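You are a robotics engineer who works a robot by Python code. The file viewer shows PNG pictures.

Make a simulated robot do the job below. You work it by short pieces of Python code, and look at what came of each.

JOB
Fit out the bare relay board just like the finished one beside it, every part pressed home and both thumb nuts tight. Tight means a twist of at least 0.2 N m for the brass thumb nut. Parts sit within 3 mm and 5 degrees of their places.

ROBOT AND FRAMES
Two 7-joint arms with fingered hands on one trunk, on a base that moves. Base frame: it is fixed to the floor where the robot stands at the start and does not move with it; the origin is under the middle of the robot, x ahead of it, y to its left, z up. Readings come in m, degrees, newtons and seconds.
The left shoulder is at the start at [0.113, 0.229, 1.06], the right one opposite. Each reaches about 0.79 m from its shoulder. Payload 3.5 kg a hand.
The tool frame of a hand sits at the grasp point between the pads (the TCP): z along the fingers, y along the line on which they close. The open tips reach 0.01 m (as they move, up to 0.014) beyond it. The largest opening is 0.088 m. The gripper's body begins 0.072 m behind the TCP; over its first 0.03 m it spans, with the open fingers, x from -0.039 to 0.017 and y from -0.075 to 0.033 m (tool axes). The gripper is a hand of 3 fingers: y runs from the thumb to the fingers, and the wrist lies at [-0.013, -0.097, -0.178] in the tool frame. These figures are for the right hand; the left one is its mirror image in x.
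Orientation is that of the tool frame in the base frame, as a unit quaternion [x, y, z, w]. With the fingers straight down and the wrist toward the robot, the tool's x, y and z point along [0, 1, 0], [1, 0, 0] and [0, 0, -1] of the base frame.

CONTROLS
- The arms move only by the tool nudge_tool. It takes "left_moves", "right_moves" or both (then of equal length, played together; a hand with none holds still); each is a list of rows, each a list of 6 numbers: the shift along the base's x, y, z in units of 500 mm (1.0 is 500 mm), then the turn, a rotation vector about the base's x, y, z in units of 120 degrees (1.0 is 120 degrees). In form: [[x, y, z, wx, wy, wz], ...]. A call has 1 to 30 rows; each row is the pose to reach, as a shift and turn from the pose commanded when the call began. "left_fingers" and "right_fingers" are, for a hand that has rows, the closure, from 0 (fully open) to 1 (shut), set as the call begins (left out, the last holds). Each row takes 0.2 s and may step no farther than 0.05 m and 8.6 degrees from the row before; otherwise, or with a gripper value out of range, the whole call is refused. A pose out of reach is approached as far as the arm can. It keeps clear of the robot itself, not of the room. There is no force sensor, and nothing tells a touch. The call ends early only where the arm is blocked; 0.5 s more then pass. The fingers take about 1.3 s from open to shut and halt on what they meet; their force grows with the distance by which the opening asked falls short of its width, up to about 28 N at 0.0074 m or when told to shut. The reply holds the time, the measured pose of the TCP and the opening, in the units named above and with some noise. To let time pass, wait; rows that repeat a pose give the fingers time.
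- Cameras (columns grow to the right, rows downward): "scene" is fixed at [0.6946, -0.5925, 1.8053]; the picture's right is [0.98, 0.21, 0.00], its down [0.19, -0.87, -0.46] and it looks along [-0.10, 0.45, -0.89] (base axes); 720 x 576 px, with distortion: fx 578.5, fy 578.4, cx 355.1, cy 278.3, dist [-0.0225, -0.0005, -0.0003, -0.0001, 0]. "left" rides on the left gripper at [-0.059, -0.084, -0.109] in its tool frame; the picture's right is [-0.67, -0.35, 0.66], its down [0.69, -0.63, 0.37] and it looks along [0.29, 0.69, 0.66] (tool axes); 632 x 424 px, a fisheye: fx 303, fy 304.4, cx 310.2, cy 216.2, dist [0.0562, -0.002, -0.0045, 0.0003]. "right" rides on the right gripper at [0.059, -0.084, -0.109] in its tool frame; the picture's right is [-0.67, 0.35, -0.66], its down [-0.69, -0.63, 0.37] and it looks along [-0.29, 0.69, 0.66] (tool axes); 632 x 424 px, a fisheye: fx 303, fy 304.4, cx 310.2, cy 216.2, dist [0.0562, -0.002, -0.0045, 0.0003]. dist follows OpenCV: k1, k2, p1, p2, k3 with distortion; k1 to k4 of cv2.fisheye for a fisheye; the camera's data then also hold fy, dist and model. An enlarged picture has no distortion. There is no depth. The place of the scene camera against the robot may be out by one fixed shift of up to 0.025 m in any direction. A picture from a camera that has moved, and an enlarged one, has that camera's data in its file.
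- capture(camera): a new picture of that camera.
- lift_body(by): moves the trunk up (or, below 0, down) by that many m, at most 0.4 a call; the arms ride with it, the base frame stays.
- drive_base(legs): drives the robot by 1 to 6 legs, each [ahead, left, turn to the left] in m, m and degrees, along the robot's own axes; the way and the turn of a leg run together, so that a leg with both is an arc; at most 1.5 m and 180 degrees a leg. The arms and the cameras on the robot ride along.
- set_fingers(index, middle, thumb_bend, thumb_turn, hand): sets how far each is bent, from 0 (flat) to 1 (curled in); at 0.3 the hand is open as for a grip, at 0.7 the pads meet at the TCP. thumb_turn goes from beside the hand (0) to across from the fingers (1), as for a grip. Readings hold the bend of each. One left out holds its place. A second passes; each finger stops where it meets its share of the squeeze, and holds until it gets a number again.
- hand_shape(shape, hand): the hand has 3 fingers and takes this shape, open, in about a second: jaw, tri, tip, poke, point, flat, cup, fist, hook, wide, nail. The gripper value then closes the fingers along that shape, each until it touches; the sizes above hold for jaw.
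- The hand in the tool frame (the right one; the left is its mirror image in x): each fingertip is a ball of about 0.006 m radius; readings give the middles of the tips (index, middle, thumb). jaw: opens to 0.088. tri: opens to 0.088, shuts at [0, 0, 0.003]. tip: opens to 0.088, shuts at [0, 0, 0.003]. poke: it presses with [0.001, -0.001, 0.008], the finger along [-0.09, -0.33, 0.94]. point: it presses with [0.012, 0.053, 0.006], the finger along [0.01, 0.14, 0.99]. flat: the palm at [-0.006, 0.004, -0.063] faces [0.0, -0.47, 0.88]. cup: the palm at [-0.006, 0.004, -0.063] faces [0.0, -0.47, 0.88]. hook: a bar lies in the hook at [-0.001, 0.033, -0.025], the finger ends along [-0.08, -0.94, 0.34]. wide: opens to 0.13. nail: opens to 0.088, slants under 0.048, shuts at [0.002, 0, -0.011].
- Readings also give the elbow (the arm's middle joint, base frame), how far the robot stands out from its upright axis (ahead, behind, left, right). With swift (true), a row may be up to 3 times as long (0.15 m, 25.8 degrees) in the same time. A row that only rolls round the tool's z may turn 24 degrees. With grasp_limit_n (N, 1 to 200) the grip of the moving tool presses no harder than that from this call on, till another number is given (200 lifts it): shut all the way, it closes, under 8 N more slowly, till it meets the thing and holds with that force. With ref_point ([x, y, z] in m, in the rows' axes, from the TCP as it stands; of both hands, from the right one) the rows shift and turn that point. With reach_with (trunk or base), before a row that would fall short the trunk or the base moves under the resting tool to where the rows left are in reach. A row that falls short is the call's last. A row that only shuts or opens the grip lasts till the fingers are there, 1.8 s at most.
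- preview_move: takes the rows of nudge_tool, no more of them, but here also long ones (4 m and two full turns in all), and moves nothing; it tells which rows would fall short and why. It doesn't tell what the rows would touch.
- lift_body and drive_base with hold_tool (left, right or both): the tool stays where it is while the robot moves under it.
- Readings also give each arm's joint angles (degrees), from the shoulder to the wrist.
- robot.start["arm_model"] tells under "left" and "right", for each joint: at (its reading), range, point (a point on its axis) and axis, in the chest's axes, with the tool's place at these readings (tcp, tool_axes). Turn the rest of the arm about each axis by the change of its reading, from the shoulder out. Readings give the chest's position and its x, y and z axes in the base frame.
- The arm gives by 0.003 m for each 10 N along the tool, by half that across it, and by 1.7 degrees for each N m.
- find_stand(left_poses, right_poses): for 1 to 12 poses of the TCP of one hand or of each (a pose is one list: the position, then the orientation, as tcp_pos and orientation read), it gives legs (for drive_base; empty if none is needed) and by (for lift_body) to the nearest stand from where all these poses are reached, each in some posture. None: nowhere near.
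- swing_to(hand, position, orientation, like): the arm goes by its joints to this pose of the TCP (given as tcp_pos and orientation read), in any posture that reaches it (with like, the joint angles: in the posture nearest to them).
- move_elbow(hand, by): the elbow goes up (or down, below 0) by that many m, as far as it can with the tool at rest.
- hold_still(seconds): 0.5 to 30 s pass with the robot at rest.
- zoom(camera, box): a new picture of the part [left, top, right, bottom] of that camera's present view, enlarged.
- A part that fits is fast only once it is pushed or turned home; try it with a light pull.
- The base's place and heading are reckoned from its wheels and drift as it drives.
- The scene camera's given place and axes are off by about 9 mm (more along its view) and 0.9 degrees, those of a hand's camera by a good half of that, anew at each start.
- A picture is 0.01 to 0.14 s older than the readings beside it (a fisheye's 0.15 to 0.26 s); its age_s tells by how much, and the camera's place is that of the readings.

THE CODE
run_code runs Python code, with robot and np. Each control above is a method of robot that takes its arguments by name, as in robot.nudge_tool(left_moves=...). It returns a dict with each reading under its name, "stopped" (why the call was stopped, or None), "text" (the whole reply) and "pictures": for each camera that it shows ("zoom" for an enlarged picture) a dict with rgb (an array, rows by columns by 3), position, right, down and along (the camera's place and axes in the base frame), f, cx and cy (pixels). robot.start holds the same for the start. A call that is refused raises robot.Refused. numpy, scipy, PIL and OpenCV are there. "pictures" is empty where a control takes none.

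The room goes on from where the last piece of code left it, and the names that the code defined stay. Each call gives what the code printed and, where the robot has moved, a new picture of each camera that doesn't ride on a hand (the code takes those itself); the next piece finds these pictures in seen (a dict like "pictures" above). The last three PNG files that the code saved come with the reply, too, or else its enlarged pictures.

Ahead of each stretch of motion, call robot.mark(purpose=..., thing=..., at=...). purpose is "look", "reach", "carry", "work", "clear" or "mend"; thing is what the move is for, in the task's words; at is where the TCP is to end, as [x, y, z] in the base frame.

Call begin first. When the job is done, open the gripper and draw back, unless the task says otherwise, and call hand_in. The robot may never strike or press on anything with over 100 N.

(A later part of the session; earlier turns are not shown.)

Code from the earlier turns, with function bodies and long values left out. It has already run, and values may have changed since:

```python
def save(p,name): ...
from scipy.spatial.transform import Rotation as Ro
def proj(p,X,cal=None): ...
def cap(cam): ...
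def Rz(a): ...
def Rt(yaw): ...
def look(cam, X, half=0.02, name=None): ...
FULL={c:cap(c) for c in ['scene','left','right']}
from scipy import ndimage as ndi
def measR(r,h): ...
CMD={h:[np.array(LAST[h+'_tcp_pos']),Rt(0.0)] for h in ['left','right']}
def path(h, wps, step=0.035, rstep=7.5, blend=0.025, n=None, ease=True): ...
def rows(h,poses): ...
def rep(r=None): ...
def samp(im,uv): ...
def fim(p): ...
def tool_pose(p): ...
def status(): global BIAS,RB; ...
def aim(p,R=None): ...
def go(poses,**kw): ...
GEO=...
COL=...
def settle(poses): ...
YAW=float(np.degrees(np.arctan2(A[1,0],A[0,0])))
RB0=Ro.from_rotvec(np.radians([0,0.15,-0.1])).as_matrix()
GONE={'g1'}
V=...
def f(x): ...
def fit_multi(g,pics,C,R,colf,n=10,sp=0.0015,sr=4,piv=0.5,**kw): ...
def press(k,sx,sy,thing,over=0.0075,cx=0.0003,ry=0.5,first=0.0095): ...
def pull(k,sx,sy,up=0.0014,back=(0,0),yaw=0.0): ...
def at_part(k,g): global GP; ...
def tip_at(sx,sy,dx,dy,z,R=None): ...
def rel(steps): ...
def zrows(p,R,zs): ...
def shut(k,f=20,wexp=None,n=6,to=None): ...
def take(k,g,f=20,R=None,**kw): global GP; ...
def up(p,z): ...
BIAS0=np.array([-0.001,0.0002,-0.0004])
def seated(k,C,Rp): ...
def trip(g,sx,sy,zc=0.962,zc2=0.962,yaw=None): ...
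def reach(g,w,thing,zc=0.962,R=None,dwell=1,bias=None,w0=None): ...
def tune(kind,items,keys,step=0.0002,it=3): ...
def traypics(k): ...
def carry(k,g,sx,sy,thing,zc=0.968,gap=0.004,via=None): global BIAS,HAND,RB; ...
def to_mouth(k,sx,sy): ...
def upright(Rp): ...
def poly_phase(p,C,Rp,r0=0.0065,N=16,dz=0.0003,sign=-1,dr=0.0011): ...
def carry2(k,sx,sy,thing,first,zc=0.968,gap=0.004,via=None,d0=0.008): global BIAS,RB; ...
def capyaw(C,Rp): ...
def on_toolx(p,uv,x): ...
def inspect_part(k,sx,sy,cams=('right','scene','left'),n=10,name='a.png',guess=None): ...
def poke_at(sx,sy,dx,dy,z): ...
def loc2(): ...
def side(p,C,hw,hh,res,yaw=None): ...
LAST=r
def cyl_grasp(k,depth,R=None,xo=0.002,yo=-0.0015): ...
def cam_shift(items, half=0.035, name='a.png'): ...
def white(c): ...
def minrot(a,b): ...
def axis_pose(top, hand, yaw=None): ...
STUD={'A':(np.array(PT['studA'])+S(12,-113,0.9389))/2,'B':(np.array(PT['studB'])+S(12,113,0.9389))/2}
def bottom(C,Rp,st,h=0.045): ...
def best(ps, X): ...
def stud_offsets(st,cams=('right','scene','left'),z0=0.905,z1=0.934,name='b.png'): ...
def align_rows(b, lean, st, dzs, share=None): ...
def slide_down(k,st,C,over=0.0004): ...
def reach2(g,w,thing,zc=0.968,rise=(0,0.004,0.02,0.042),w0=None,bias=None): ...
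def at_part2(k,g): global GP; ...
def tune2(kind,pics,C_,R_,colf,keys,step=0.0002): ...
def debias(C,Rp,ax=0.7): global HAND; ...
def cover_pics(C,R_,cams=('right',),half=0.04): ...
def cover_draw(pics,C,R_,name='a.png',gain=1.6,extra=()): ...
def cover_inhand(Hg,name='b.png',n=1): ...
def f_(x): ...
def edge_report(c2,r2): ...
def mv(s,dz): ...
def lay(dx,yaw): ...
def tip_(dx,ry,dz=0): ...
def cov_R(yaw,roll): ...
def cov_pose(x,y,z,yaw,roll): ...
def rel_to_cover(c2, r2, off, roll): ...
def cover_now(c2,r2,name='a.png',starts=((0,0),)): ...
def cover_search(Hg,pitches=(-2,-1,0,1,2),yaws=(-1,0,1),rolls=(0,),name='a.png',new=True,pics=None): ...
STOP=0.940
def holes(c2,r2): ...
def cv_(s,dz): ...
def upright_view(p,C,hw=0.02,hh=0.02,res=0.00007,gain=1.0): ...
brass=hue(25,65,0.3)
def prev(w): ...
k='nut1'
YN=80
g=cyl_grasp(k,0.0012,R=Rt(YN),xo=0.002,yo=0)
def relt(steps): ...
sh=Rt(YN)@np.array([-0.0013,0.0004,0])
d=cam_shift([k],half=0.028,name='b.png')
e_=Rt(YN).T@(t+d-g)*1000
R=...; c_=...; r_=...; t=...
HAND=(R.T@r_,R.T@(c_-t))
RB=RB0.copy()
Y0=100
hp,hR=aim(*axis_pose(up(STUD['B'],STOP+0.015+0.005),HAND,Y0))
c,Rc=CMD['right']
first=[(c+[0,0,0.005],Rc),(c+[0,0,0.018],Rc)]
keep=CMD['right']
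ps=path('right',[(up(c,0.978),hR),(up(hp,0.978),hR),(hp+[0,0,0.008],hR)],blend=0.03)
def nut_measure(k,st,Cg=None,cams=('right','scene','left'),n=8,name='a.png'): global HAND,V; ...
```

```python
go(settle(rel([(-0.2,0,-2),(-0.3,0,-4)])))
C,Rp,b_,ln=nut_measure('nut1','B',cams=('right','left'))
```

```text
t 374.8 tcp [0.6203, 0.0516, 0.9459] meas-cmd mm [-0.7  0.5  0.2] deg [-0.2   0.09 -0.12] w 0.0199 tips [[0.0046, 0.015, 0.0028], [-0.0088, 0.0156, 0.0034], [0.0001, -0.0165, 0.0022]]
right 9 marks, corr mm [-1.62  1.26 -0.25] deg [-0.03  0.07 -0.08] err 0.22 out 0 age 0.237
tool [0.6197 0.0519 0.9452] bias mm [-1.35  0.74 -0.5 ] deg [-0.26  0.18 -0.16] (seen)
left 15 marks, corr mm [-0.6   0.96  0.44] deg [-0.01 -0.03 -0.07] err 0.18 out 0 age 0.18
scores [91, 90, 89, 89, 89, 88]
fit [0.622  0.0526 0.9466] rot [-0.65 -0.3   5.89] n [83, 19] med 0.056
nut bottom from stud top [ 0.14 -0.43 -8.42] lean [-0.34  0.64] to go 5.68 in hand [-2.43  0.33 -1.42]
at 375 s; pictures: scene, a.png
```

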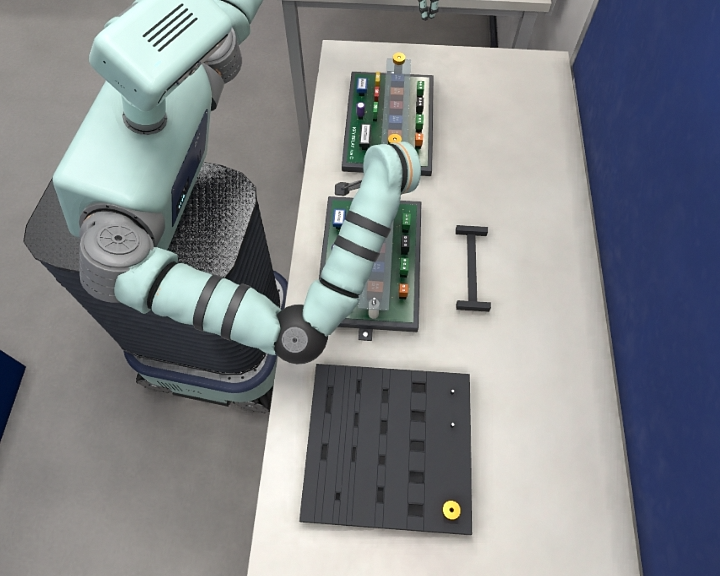

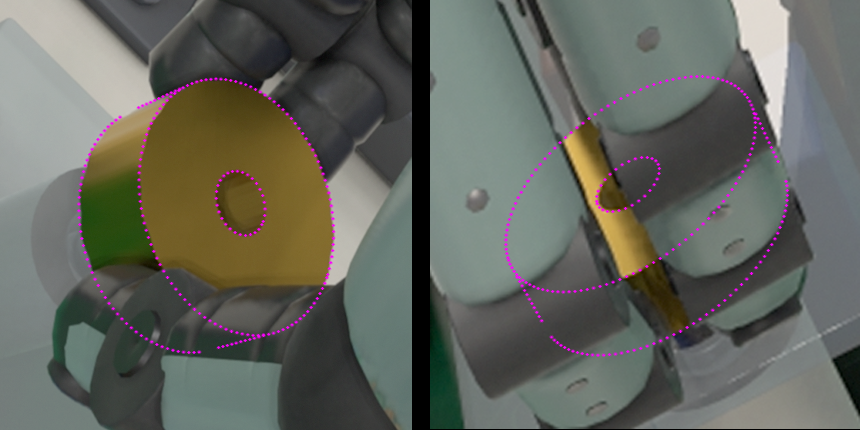

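```python
go(settle(rel([(0,0.1,-1.8),(0,0.2,-3.5)])))
C,Rp,b_,ln=nut_measure('nut1','B',cams=('right','left'))
```

```text
t 375.7 tcp [0.6204, 0.0511, 0.9428] meas-cmd mm [-0.6 -0.2  0.6] deg [-0.09  0.1  -0.12] w 0.0189 tips [[0.0047, 0.0145, 0.0034], [-0.0088, 0.0156, 0.0034], [-0.0008, -0.0165, 0.0018]]
right 9 marks, corr mm [-1.73  1.37 -0.73] deg [-0.03  0.02  0.01] err 0.26 out 0 age 0.235
tool [0.6194 0.0522 0.9431] bias mm [-1.55  0.88  0.93] deg [-0.18  0.2  -0.19] (seen)
left 15 marks, corr mm [-0.86  1.    0.68] deg [-0.   -0.07 -0.09] err 0.2 out 0 age 0.178
scores [94, 94, 94, 91, 91, 90]
fit [0.6222 0.0527 0.9449] rot [0.13 0.42 4.89] n [85, 22] med 0.061
nut bottom from stud top [  0.11  -0.15 -10.13] lean [ 0.42 -0.11] to go 3.97 in hand [-2.76  0.04 -1.78]
at 376 s; pictures: scene, a.png
```

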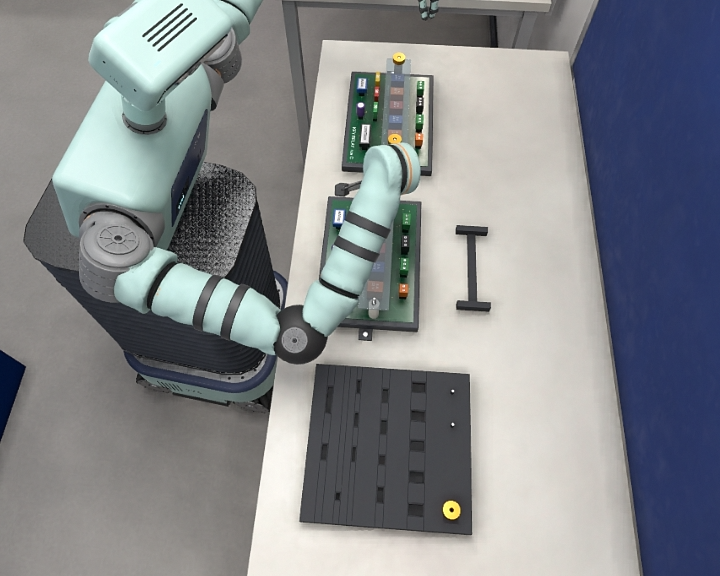

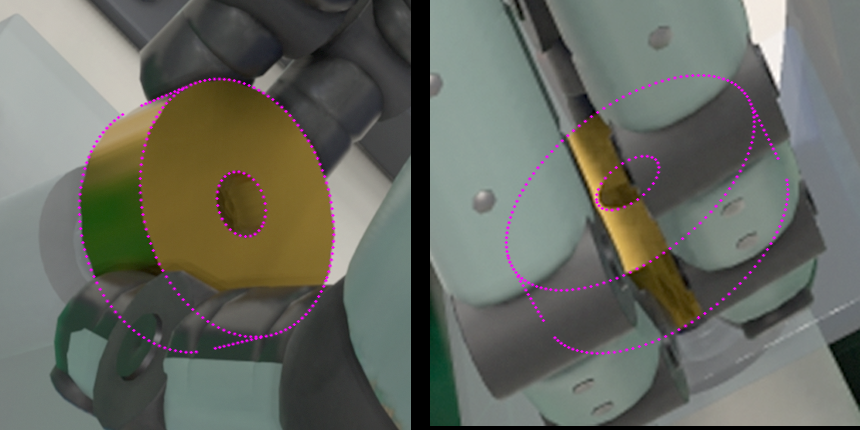

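```python
NUTC=np.array([-0.0026,0.0003,0])
def bias_at(yaw,st): return np.array([np.interp(yaw,BY[st][0],BY[st][1][:,j]) for j in range(3)])*1e-3
BY={'B':([-60,7,100],np.array([[-1.0,0.2,-0.3],[-1.1,0.4,-0.3],[-1.5,0.85,-0.3]])),'A':([-60,7,100],np.array([[-1.5,-0.2,-0.1],[-1.8,-0.2,0.0],[-1.8,0.3,-0.2]]))}
def nut_pose(st,yaw,z,nc=None):
    R_=Rt(yaw);return (up(STUD[st],z)-R_@(NUTC if nc is None else nc)-bias_at(yaw,st),RB0.T@R_)
def stroke(st,y0,y1,z0,z1,n=None,rate=14.,nc=None):
    n=n or int(np.ceil(abs(y1-y0)/rate))+1;s=np.arange(1,n+1)/n;s=0.7*s+0.3*(0.5-0.5*np.cos(np.pi*s))
    return [nut_pose(st,y0+(y1-y0)*x,z0+(z1-z0)*x,nc) for x in s]
zc_=CMD['right'][0][2]-0.0003;print(zc_,CMD['right'][0],nut_pose('B',100,zc_)[0],np.degrees(Ro.from_matrix(CMD['right'][1]@nut_pose('B',100,zc_)[1].T).as_rotvec()))
robot.mark(purpose='work',thing='brass thumb nut',at=[float(v) for v in nut_pose('B',-60,zc_)[0]])
ps=settle(stroke('B',100,-60,zc_,zc_-0.0006))
try: go(ps)
except robot.Refused as e: print('refused',e);raise
C,Rp,b_,ln=nut_measure('nut1','B');print(LAST['right_joint angles'],LAST["right joints allow a turn about the tool's z of"])
```

```text
0.9418572402348098 [0.621  0.0513 0.9422] [0.6209 0.0512 0.9422] [ 0.3267 -0.0405  0.0009]
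t 378.8 tcp [0.6249, 0.0547, 0.9422] meas-cmd mm [-0.1  0.5  0.6] deg [ 0.14  0.07 -0.3 ] w 0.0202 tips [[0.0049, 0.0151, 0.0029], [-0.01, 0.016, 0.0032], [-0.0004, -0.0164, 0.0018]]
right 11 marks, corr mm [-2.74 -0.71 -1.31] deg [-0.16 -0.02  0.56] err 0.19 out 0 age 0.228
tool [0.6237 0.0542 0.9421] bias mm [-1.35 -0.01  0.5 ] deg [0.18 0.02 0.21] (seen)
left 15 marks, corr mm [-0.45  1.15  0.8 ] deg [ 0.   -0.   -0.07] err 0.11 out 0 age 0.171
scores [142, 140, 140, 140, 139, 138]
fit [0.622  0.0527 0.9447] rot [-0.68 -0.12  8.51] n [87, 38, 58] med 0.064
nut bottom from stud top [  0.08  -0.35 -10.32] lean [-0.17  0.67] to go 3.78 in hand [-2.23  0.46 -2.64]
[150.8, 14.3, -114.0, 82.1, 152.2, -106.9, 173.5] [0.0, -210.0]
at 379 s; pictures: scene, a.png
```

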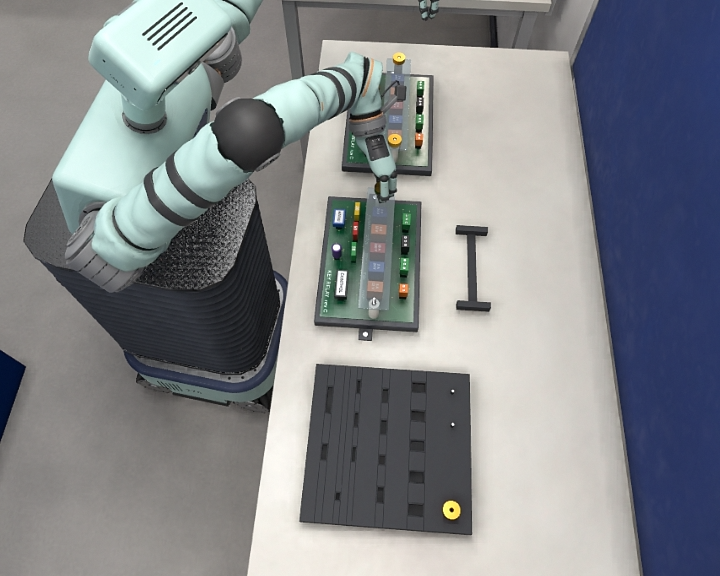

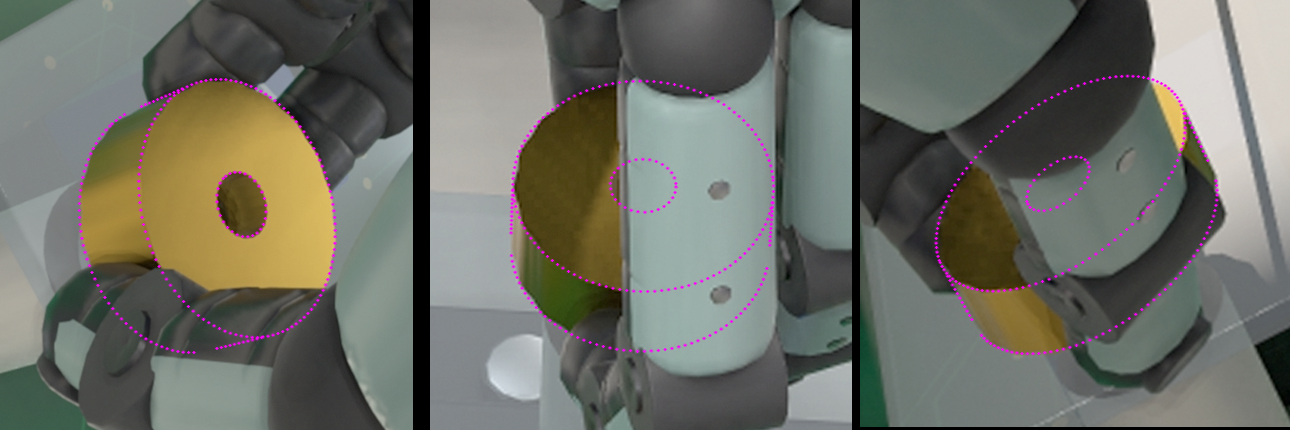

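```python
for y0,y1 in((120,-55),(135,-55),(145,-55)):
    ps=stroke('B',-60,y0,0.9435,0.9435,rate=20)+stroke('B',y0,y1,0.9435,0.943,rate=20)
    print(y0,y1,len(ps),robot.preview_move(right_moves=rows('right',ps))['text'].split('\n')[0][:200])
print(robot.start['arm_model']['right']['joints'] if 'joints' in robot.start['arm_model']['right'] else robot.start['arm_model']['right'])
```

```text
120 -55 20 every row is in reach
135 -55 22 right hand would fall short: row 10, 11, 12, 13 (row 10: joint 5, 7 at its end (1 is at the shoulder); short by 0.001 m and 169.0 degrees; another posture of the arm reaches the last pose; with reach_
145 -55 23 right hand would fall short: row 11, 12, 13, 14 (row 11: joint 5, 7 at its end (1 is at the shoulder); short by 0.001 m and 158.0 degrees; another posture of the arm reaches the last pose; with reach_
{'at': [61.6, 143.44, -24.5, 114.21, 151.7, -74.11, 36.43], 'range': [[-66.0, 170.0], [-23.0, 147.0], [-147.0, 147.0], [2.0, 144.0], [-164.0, 164.0], [-164.0, 164.0], [-172.0, 172.0]], 'point': [[0.0363, -0.1718, 0.0007], [0.0538, -0.2361, 0.0108], [0.0066, -0.2981, 0.0565], [-0.0825, -0.444, 0.1831], [-0.0076, -0.4406, 0.2429], [0.1625, -0.3937, 0.3245], [0.2068, -0.3938, 0.2919]], 'axis': [[-0.0013, -0.955, 0.2966], [-0.473, -0.2608, -0.8416], [-0.5221, -0.6865, 0.5061], [-0.4497, 0.7258, 0.5206], [0.8751, 0.2412, 0.4196], [0.7071, -0.6972, 0.1182], [0.8052, -0.0013, -0.593]], 'slides': [False, False, False, False, False, False, False], 'tcp': [0.3062, -0.3813, 0.1818], 'tool_axes': [[0.0009, 1.0, -0.001], [0.9582, -0.0006, 0.2862], [0.2862, -0.0012, -0.9582]]}
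at 379 s; pictures: scene
```

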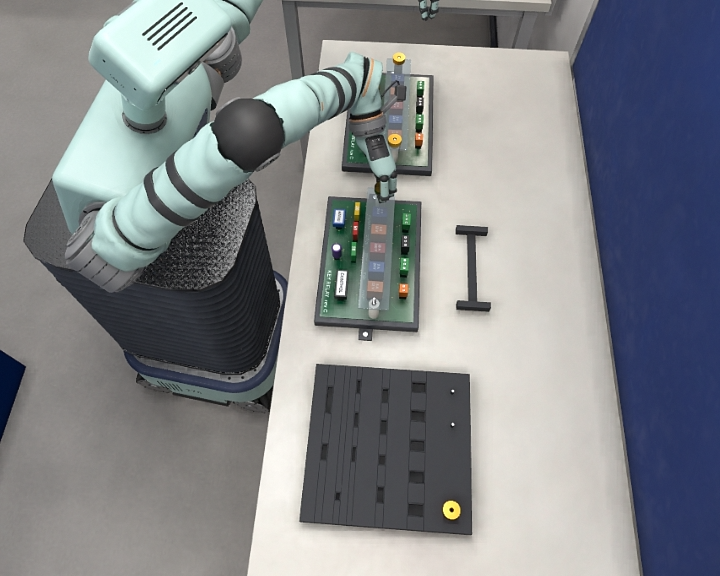

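```python
def yaw_now():
    Rc=RB0@CMD['right'][1];return np.degrees(np.arctan2(Rc[1,1],Rc[0,1]))
def wind_back(st,y1,ztop,w=0.036,depth=0.0008):
    y0=yaw_now();z0=CMD['right'][0][2]+bias_at(y0,st)[2];cm=tuple(CMD['right'])
    robot.mark(purpose='reach',thing='brass thumb nut',at=[float(v) for v in nut_pose(st,y1,ztop-depth)[0]])
    go(settle([cm,cm]+stroke(st,y0,y1,z0,ztop-depth,rate=17.5)),w=w,quiet=True)
def turn_in(st,y1,dz,f=10,hold=4,w=0.013,rate=15,press=0.0006):
    y0=yaw_now();z0=CMD['right'][0][2]+bias_at(y0,st)[2];cm=tuple(CMD['right'])
    robot.mark(purpose='work',thing='brass thumb nut',at=[float(v) for v in nut_pose(st,y1,z0-dz-press)[0]])
    go(settle([cm]*hold+stroke(st,y0,y1,z0-press,z0-press-dz,rate=rate)),w=w,grasp_limit_n=f)
print(yaw_now())
wind_back('B',116,C[2]);rep()
C,Rp,b_,ln=nut_measure('nut1','B',Cg=C);print(LAST['right_joint angles'])
```

```text
-59.99999999999999
t 383.2 tcp [0.6207, 0.0507, 0.9437] meas-cmd mm [-0.5  0.1 -0.5] deg [0.2  0.31 0.14] w 0.0354 tips [[0.0054, 0.024, 0.0043], [-0.009, 0.0243, 0.0023], [0.0004, -0.0245, 0.0021]]
right 12 marks, corr mm [-1.82  2.04 -0.73] deg [0.04 0.05 0.02] err 0.43 out 0 age 0.219
tool [0.6196 0.052  0.9439] bias mm [-1.58  1.39 -0.24] deg [0.12 0.28 0.14] (seen)
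left 17 marks, corr mm [-0.23  1.29  0.39] deg [ 0.03 -0.03 -0.06] err 0.17 out 1 age 0.196
scores [105, 104, 104, 103, 103, 103]
fit [0.622  0.0526 0.9446] rot [ 0.65  0.32 10.83] n [97, 0, 38] med 0.055
nut bottom from stud top [ -0.03  -0.07 -10.37] lean [ 0.38 -0.61] to go 3.72 in hand [-2.42 -0.47 -0.69]
[104.1, 37.8, -62.4, 85.7, 144.9, -89.2, -20.3]
at 383 s; pictures: scene, a.png
```

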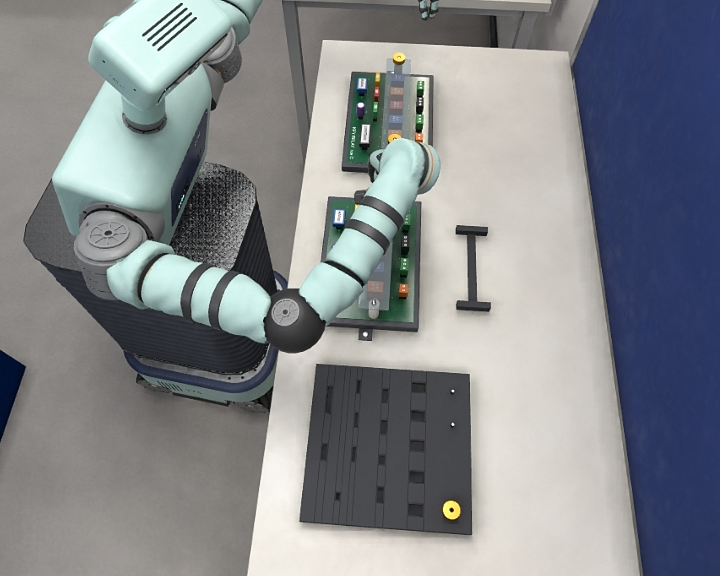

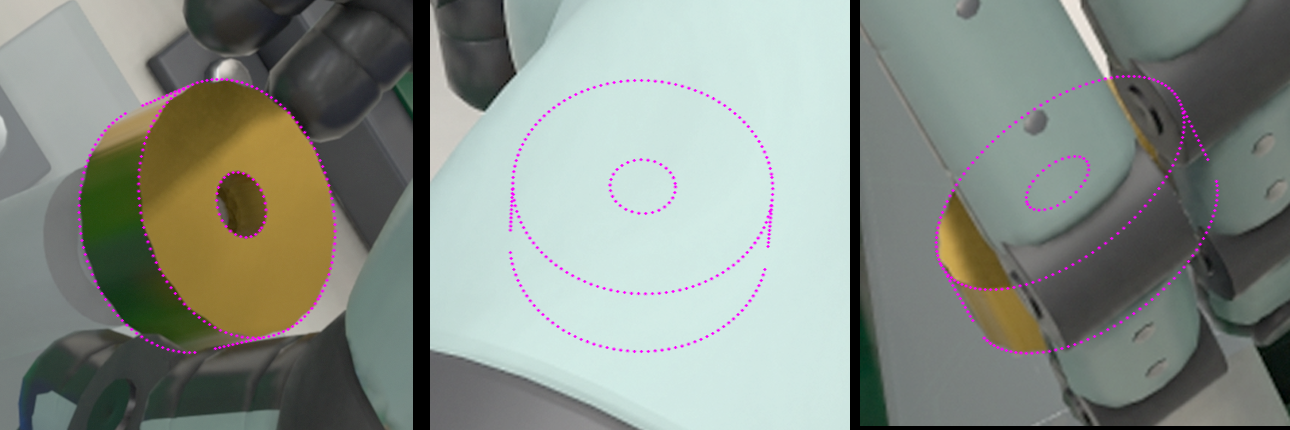

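```python
BY['B']=([-60,7,100,120],np.array([[-1.3,0.0,-0.3],[-1.1,0.4,-0.3],[-1.5,0.85,-0.3],[-1.55,1.2,-0.3]]));NUTC=np.array([-0.0024,0.0003,0])
turn_in('B',-55,0.0005)
C,Rp,b_,ln=nut_measure('nut1','B',Cg=C-[0,0,0.0005],name='b.png');print(LAST['right_joint angles'])
```

```text
t 387.8 tcp [0.6261, 0.0544, 0.9436] meas-cmd mm [ 1.1 -0.   0.5] deg [-0.29 -0.06 -0.44] w 0.0192 tips [[0.0057, 0.0137, 0.0028], [-0.0091, 0.0161, 0.0033], [0.0005, -0.0159, 0.0021]]
right 7 marks, corr mm [-0.43 -0.75 -0.83] deg [-0.07 -0.03  0.05] err 0.2 out 0 age 0.21
tool [0.6251 0.0546 0.9435] bias mm [0.15 0.16 0.37] deg [-0.11 -0.14 -0.2 ] (seen)
left 15 marks, corr mm [-0.29  0.55  1.81] deg [-0.02  0.03 -0.13] err 0.21 out 0 age 0.186
scores [149, 148, 147, 147, 147, 146]
fit [0.6221 0.0526 0.9442] rot [-0.04  0.43 -4.23] n [85, 51, 56] med 0.065
nut bottom from stud top [ -0.01  -0.27 -10.83] lean [0.43 0.02] to go 3.27 in hand [-3.68 -0.12 -0.73]
[151.9, 15.2, -114.5, 84.6, 148.7, -103.1, 168.7]
at 388 s; pictures: scene, b.png
```

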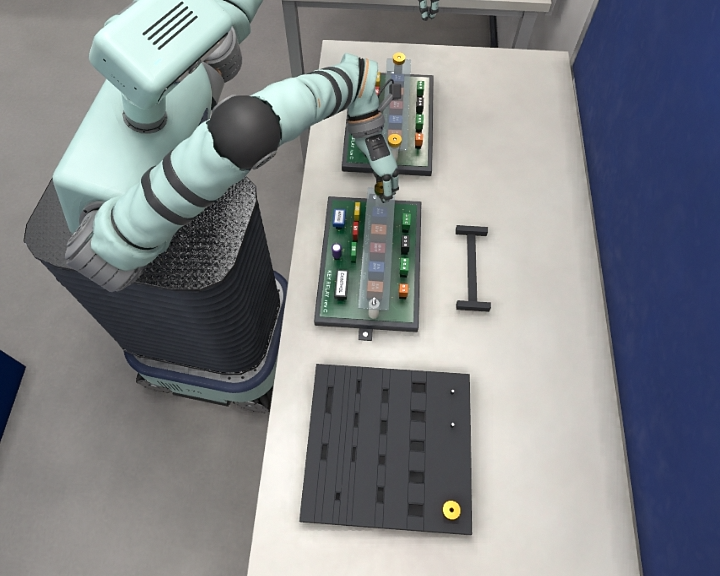

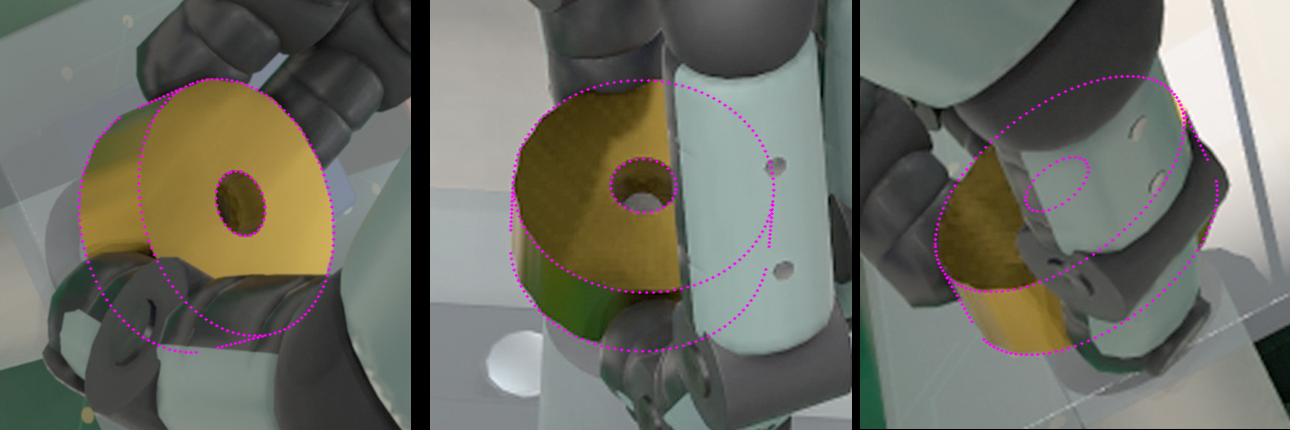

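```python
import io,contextlib
def quiet_measure(k,st,Cg,**kw):
    buf=io.StringIO()
    with contextlib.redirect_stdout(buf): out=nut_measure(k,st,Cg=Cg,n=4,**kw)
    L=buf.getvalue().strip().split('\n');print('  ',[l for l in L if l.startswith('tool')][-1][-60:]);print('  ',L[-1]);return out
BY['B']=([-60,7,100,120],np.array([[-0.7,0.1,-0.2],[-1.1,0.4,-0.3],[-1.5,0.85,-0.3],[-1.55,1.2,-0.3]]))
zt=C[2]
for i in range(3):
    wind_back('B',120,zt);turn_in('B',-55,0.0005)
    C,Rp,b_,ln=quiet_measure('nut1','B',up(STUD['B'],zt-0.00049));
    if abs(C[2]-(zt-0.00049))>0.0004: print('unexpected');break
    zt=0.5*(C[2]+zt-0.00049)
print(zt)
```

```text
t 396.7 tcp [0.626, 0.0535, 0.9427] meas-cmd mm [ 1.6 -0.8  0.2] deg [-0.22 -0.28 -0.41] w 0.019 tips [[0.0044, 0.0152, 0.003], [-0.0086, 0.0161, 0.0033], [0.0005, -0.0156, 0.0022]]
   ] bias mm [-0.46 -0.34  0.38] deg [-0.19 -0.24 -0.16] (seen)
   nut bottom from stud top [  0.14  -0.2  -11.4 ] lean [-0.22  0.15] to go 2.7 in hand [-2.36 -0.05 -0.75]
t 405.7 tcp [0.6236, 0.0551, 0.9422] meas-cmd mm [-0.8  0.8  0.3] deg [ 0.22  0.22 -0.3 ] w 0.0214 tips [[0.0058, 0.0164, 0.0027], [-0.0085, 0.0169, 0.0026], [0.0013, -0.0154, 0.0017]]
   ] bias mm [-1.14  0.57 -0.09] deg [ 0.23  0.33 -0.05] (seen)
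   nut bottom from stud top [  0.04  -0.28 -11.93] lean [0.31 0.24] to go 2.17 in hand [-2.32  1.14 -1.22]
t 414.5 tcp [0.6257, 0.0554, 0.9414] meas-cmd mm [ 1.3  1.1 -0. ] deg [-0.01 -0.21 -0.3 ] w 0.0189 tips [[0.0054, 0.0139, 0.0026], [-0.0091, 0.0158, 0.0031], [0.0011, -0.0157, 0.0024]]
   419] bias mm [0.6  0.11 0.52] deg [-0.2  -0.33 -0.16] (seen)
   nut bottom from stud top [  0.12  -0.24 -12.24] lean [ 0.41 -0.07] to go 1.86 in hand [-3.4  -0.13 -0.85]
0.9426900270236642
at 415 s; pictures: scene, a.png
```

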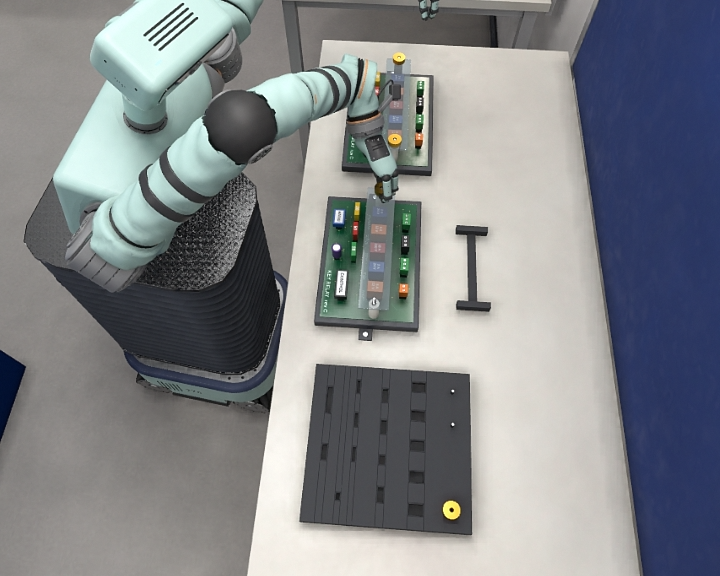

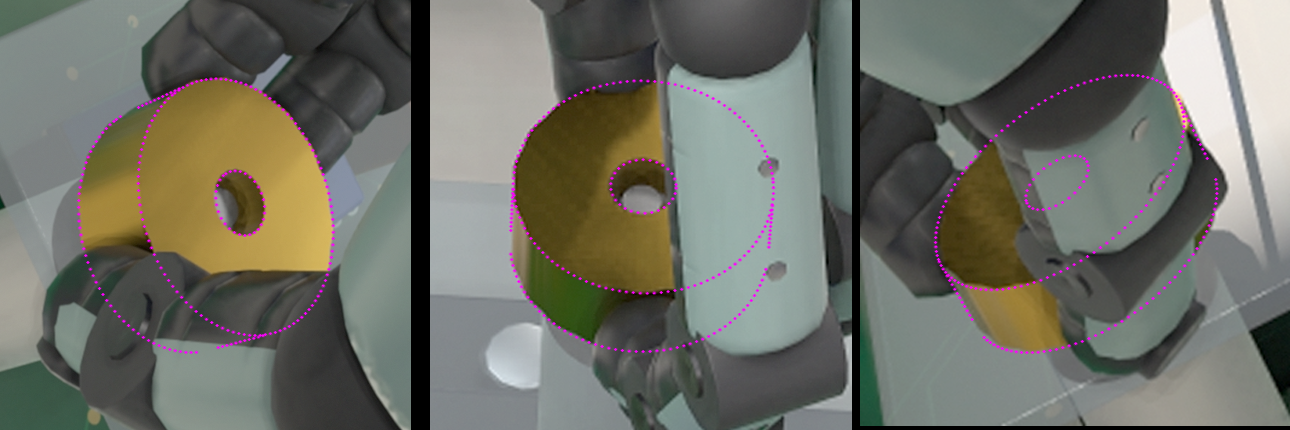

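```python
for i in range(3):
    wind_back('B',120,zt,depth=0.0004);turn_in('B',-55,0.0005,press=0.0003)
    C,Rp,b_,ln=quiet_measure('nut1','B',up(STUD['B'],zt-0.00049));
    if abs(C[2]-(zt-0.00049))>0.0004 or Ro.from_matrix(RB).as_rotvec()[2]>np.radians(0.1): print('unexpected');break
    zt=0.5*(C[2]+zt-0.00049)
print(zt)
```

```text
t 423.4 tcp [0.6246, 0.0544, 0.9411] meas-cmd mm [ 0.2  0.1 -0.6] deg [ 0.14  0.08 -0.3 ] w 0.0224 tips [[0.0047, 0.0165, 0.0037], [-0.0097, 0.0172, 0.0028], [0.0013, -0.0153, 0.0017]]
   ] bias mm [-0.63  0.17 -0.02] deg [ 0.21 -0.   -0.07] (seen)
   nut bottom from stud top [ -0.01  -0.23 -12.8 ] lean [0.52 0.09] to go 1.3 in hand [-2.49  0.53 -0.53]
t 432.0 tcp [0.6244, 0.0548, 0.9412] meas-cmd mm [-0.   0.5 -0. ] deg [-0.12 -0.25  0.07] w 0.019 tips [[0.005, 0.0156, 0.0029], [-0.0092, 0.0165, 0.0035], [-0.0007, -0.015, 0.0021]]
   ] bias mm [-1.23  0.31  0.21] deg [-0.12 -0.02 -0.02] (seen)
   nut bottom from stud top [  0.09  -0.16 -13.24] lean [0.06 0.1 ] to go 0.86 in hand [-2.07  0.91 -0.35]
t 441.3 tcp [0.6262, 0.0538, 0.9405] meas-cmd mm [ 1.8 -0.5 -0.2] deg [-0.11 -0.25 -0.3 ] w 0.0196 tips [[0.006, 0.0138, 0.0025], [-0.0087, 0.0155, 0.0033], [0.0008, -0.0159, 0.0023]]
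   ] bias mm [ 0.3  -0.03  0.13] deg [-0.14 -0.37 -0.11] (seen)
   nut bottom from stud top [ -0.01  -0.22 -13.72] lean [0.67 0.05] to go 0.38 in hand [-3.11 -0.15 -0.43]
0.9412647424016051
at 441 s; pictures: scene, a.png
```

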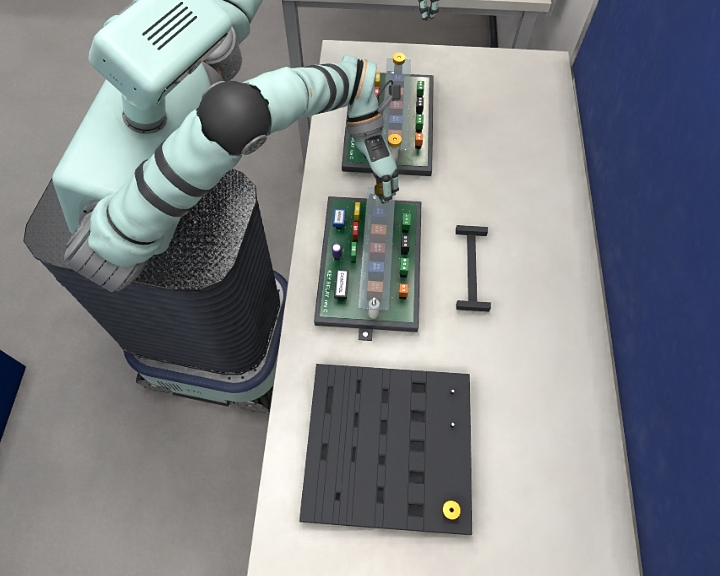

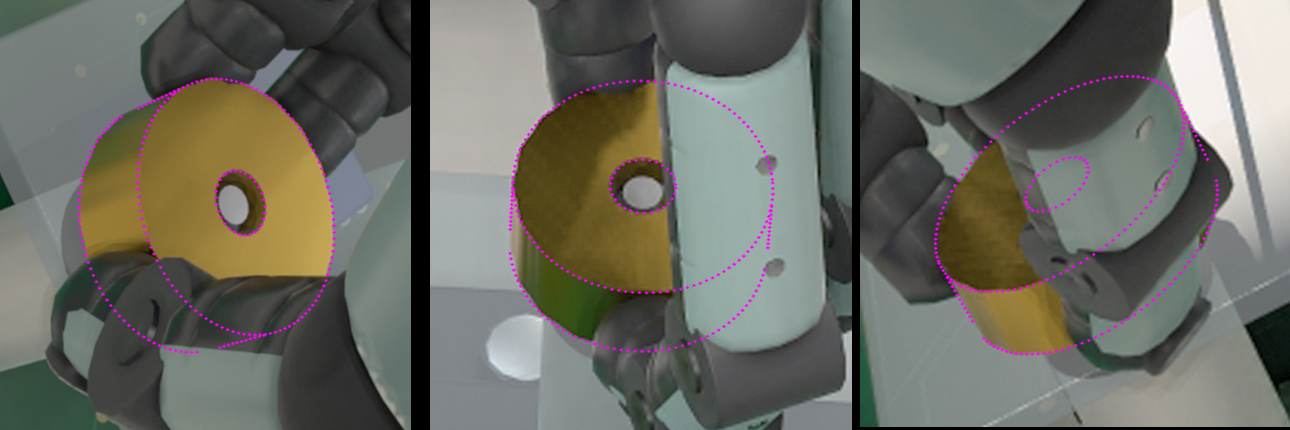

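```python
def lobe_phase(p,C,name=None):
    th=np.radians(np.arange(0,360,1.0));rr=np.arange(0.0122,0.0141,0.00002)
    X=C+np.stack([np.cos(th)[:,None]*rr,np.sin(th)[:,None]*rr,np.zeros((len(th),len(rr)))],-1).reshape(-1,3)
    v=samp(fim(p),proj(p,X)).reshape(len(th),len(rr),3);v=ndi.gaussian_filter1d(v,1.0,axis=0,mode='wrap')
    gr=np.linalg.norm(ndi.gaussian_filter1d(v,5,axis=1,order=1,mode='nearest'),axis=2);j=gr.argmax(1);r=rr[j]*1e3;w=gr.max(1)
    ok=(w>0.35)&(j>8)&(j<len(rr)-8)&brass(v[:,5])
    A=np.stack([np.ones_like(th)]+[f(k*th) for k in(1,2,18) for f in(np.cos,np.sin)],1)
    for it in range(5):
        x=np.linalg.lstsq(A[ok],r[ok],rcond=None)[0];res=r-A@x;ok=ok&(abs(res)<max(0.08,3.5*np.median(abs(res[ok]))))
    return round(np.degrees(np.arctan2(x[-1],x[-2]))/18%20,2),round(np.hypot(x[-1],x[-2]),3),int(ok.sum())
def nut_state(k,st,Cg):
    C,Rp,b_,ln=quiet_measure(k,st,Cg);R,t=tool_pose(FULL['right']);y=np.degrees(np.arctan2(R[1,1],R[0,1]));ph=lobe_phase(V[0],C)
    print('   hand yaw',round(y,2),'lag',round(y-yaw_now(),2),'lobes',ph,'lobes in hand',round((ph[0]-y)%20,2),'tips',LAST['right_fingertips'],'w',LAST['right_grip_width']);return C
print(lobe_phase(V[0],C),lobe_phase(V[1],C),lobe_phase(V[2],C))
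wind_back('B',120,zt,depth=0.0014)
C=nut_state('nut1','B',up(STUD['B'],zt))
```

```text
(np.float64(10.81), np.float64(0.123), 220) (np.float64(10.3), np.float64(0.123), 157) (np.float64(11.81), np.float64(0.103), 119)
   ] bias mm [-1.53  1.51 -0.09] deg [ 0.27  0.22 -0.07] (seen)
   nut bottom from stud top [  0.03   0.04 -13.76] lean [ 0.41 -0.76] to go 0.33 in hand [-2.29 -0.15 -1.15]
   hand yaw 120.03 lag 0.03 lobes (np.float64(10.11), np.float64(0.123), 316) lobes in hand 10.08 tips [[0.0055, 0.0247, 0.0033], [-0.0097, 0.024, 0.0042], [-0.0005, -0.0233, 0.0024]] w 0.0357
at 446 s; pictures: scene, a.png
```

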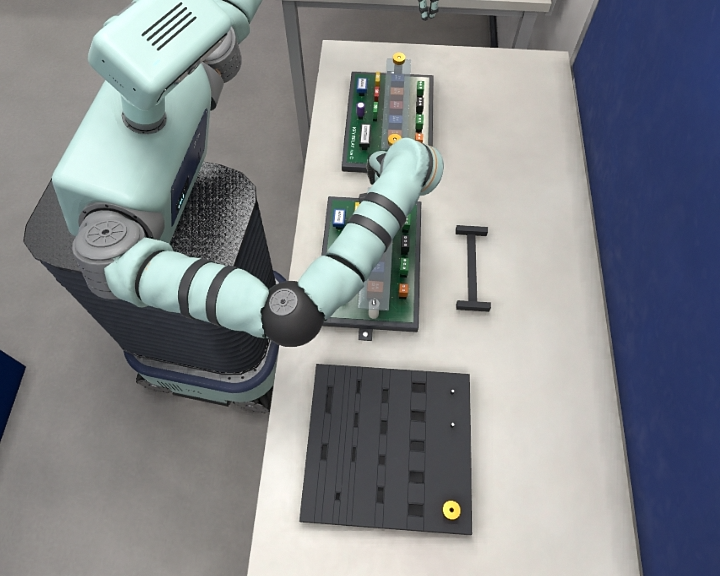

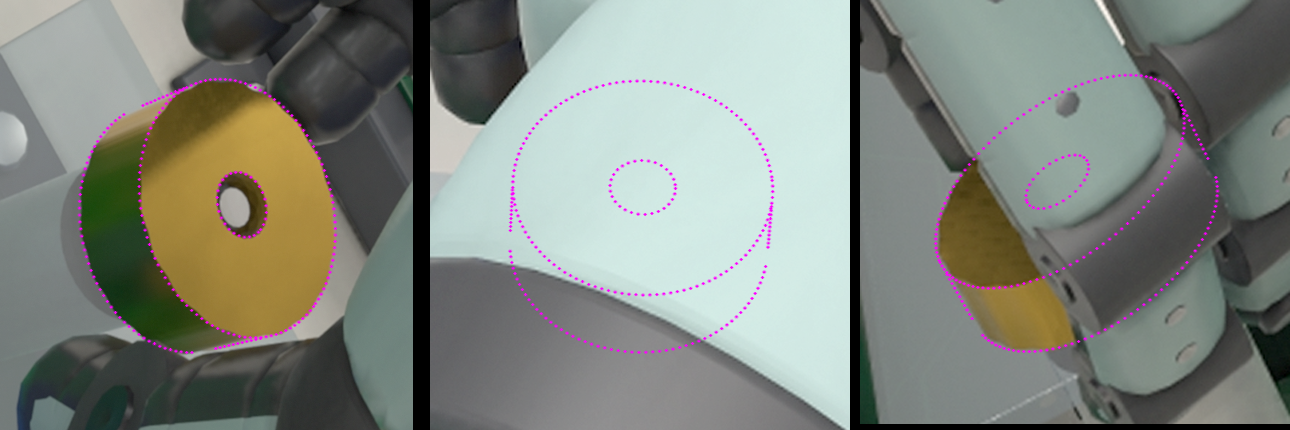

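```python
turn_in('B',30,0.00025,f=28,hold=5,w=0.010,rate=13,press=0.0)
C=nut_state('nut1','B',up(STUD['B'],zt-0.00025))
```

```text
t 449.8 tcp [0.6202, 0.0561, 0.9406] meas-cmd mm [-1.5  1.8  0.7] deg [ 0.1   0.09 -0.1 ] w 0.0165 tips [[0.0056, 0.012, 0.0024], [-0.0089, 0.0158, 0.0027], [0.0011, -0.0139, 0.0022]]
   397] bias mm [-2.22  2.38 -0.22] deg [0.19 0.1  0.  ] (seen)
   nut bottom from stud top [  0.07  -0.18 -14.01] lean [-0.11 -0.15] to go 0.09 in hand [-4.74  0.2  -1.31]
   hand yaw 30.1 lag 0.1 lobes (np.float64(16.46), np.float64(0.12), 181) lobes in hand 6.36 tips [[0.0056, 0.012, 0.0024], [-0.0089, 0.0158, 0.0027], [0.0011, -0.0139, 0.0022]] w 0.0165
at 450 s; pictures: scene, a.png
```

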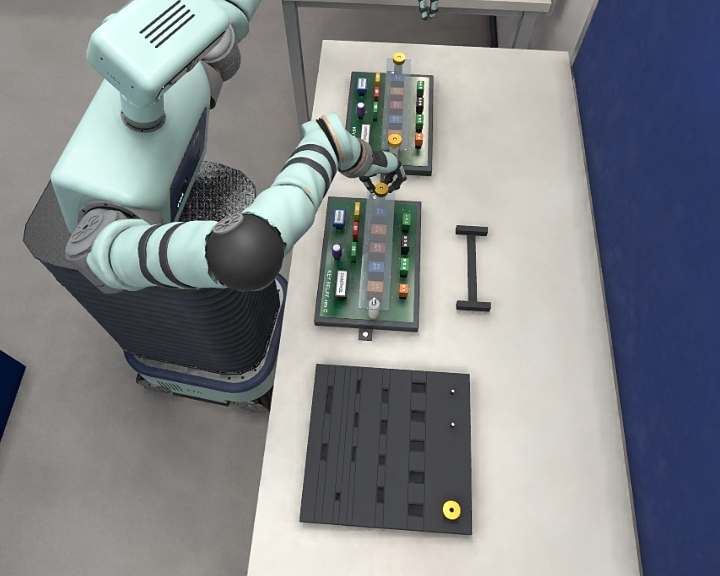

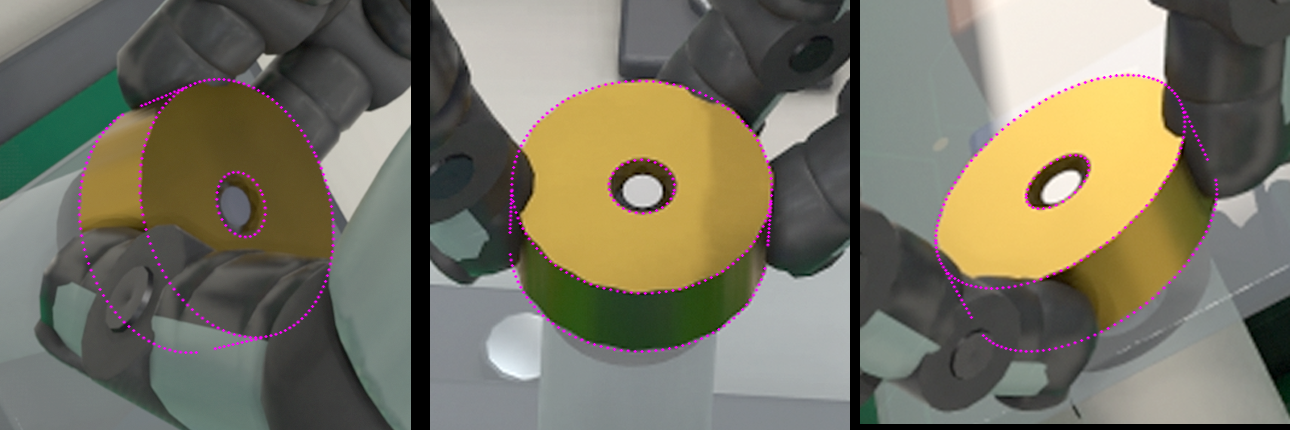

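```python
def turn_more(st,dy,nc0,nc1=None,n=3,dz=0.0):
    nc1=nc0 if nc1 is None else nc1;y0=yaw_now();z0=CMD['right'][0][2]+bias_at(y0,st)[2]
    go(settle([nut_pose(st,y0+dy*s,z0-dz*s,np.array(nc0)*(1-s)+np.array(nc1)*s) for s in np.arange(1,n+1)/n]),quiet=True)
NC2=np.array([-0.0010,0.0003,0])
turn_more('B',-30,NUTC,NC2,n=4)
C=nut_state('nut1','B',C)
```

```text
395] bias mm [-1.65  4.42 -0.4 ] deg [0.32 0.12 0.52] (seen)
   nut bottom from stud top [  0.06  -0.09 -14.11] lean [-0.04 -0.14] to go -0.01 in hand [-5.18  0.9  -1.42]
   hand yaw 0.62 lag 0.62 lobes (np.float64(13.29), np.float64(0.119), 194) lobes in hand 12.67 tips [[0.006, 0.0109, 0.0021], [-0.0088, 0.0175, 0.0035], [0.0, -0.0141, 0.002]] w 0.0167
at 451 s; pictures: scene, a.png
```

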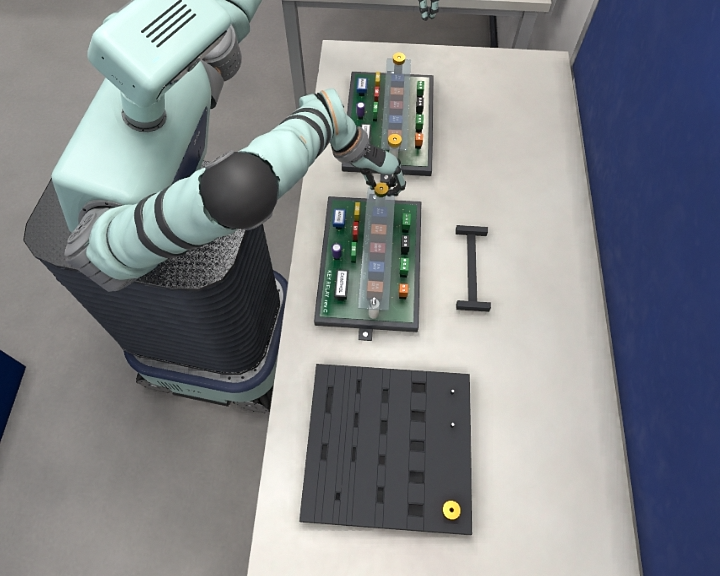

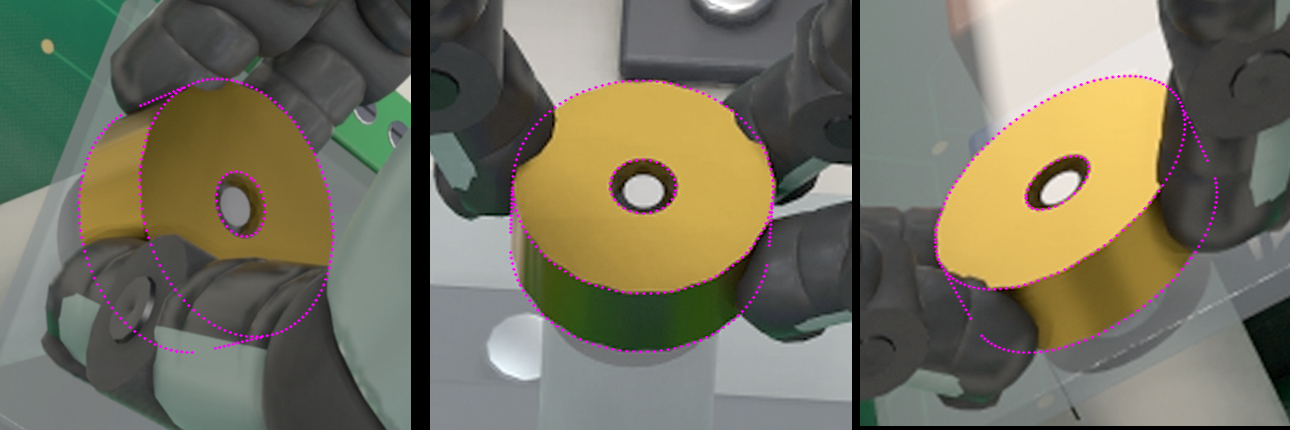

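```python
NC3=np.array([-0.0020,0.0003,0])
turn_more('B',-15,NC2,NC3,n=3)
C=nut_state('nut1','B',C);print(LAST['right_orientation'],np.degrees(Ro.from_matrix(measR(LAST,'right')@CMD['right'][1].T).as_rotvec()))
```

```text
] bias mm [-0.7   3.29 -0.29] deg [ 0.15 -0.07 -0.03] (seen)
   nut bottom from stud top [  0.13  -0.13 -14.15] lean [-0.01 -0.05] to go -0.05 in hand [-5.04  0.99 -1.28]
   hand yaw -14.93 lag 0.07 lobes (np.float64(16.69), np.float64(0.121), 184) lobes in hand 11.62 tips [[0.0061, 0.0121, 0.0015], [-0.0098, 0.0161, 0.0035], [-0.0009, -0.014, 0.0007]] w 0.0167
[0.793, 0.609, 0.002, 0.001] [ 0.0488 -0.1016 -0.0536]
at 453 s; pictures: scene, a.png
```

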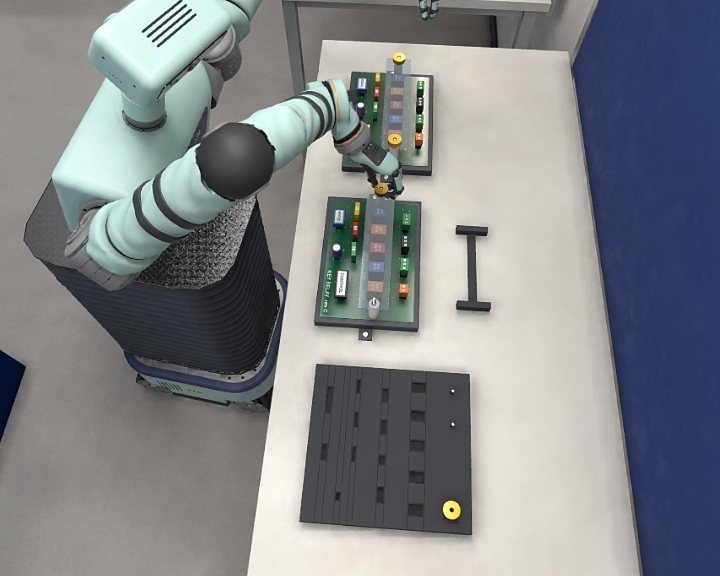

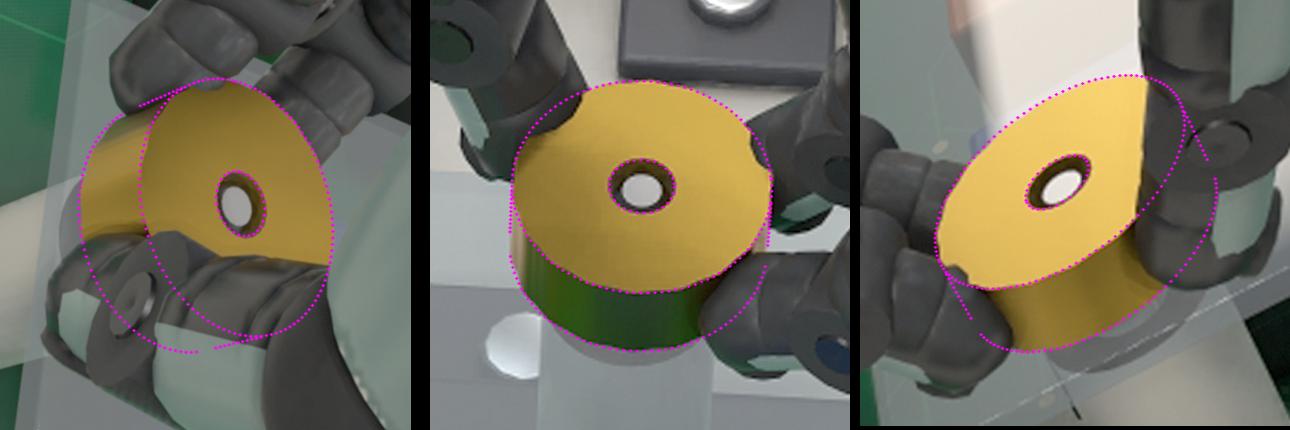

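```python
NC4=np.array([-0.0044,0.0008,0])
turn_more('B',-22,NC3,NC4,n=3)
C=nut_state('nut1','B',C);print(np.degrees(Ro.from_matrix(measR(LAST,'right')@CMD['right'][1].T).as_rotvec()))
```

```text
] bias mm [ 0.85  2.31 -0.19] deg [ 0.33 -0.09  0.08] (seen)
   nut bottom from stud top [  0.22  -0.18 -14.13] lean [-0.5  -0.11] to go -0.03 in hand [-7.19  0.91 -1.27]
   hand yaw -36.82 lag 0.18 lobes (np.float64(14.41), np.float64(0.122), 168) lobes in hand 11.23 tips [[0.0054, 0.0118, 0.0022], [-0.0092, 0.0175, 0.0042], [-0.0001, -0.0126, 0.0013]] w 0.0163
[ 0.2048 -0.2602  0.0304]
at 454 s; pictures: scene, a.png
```

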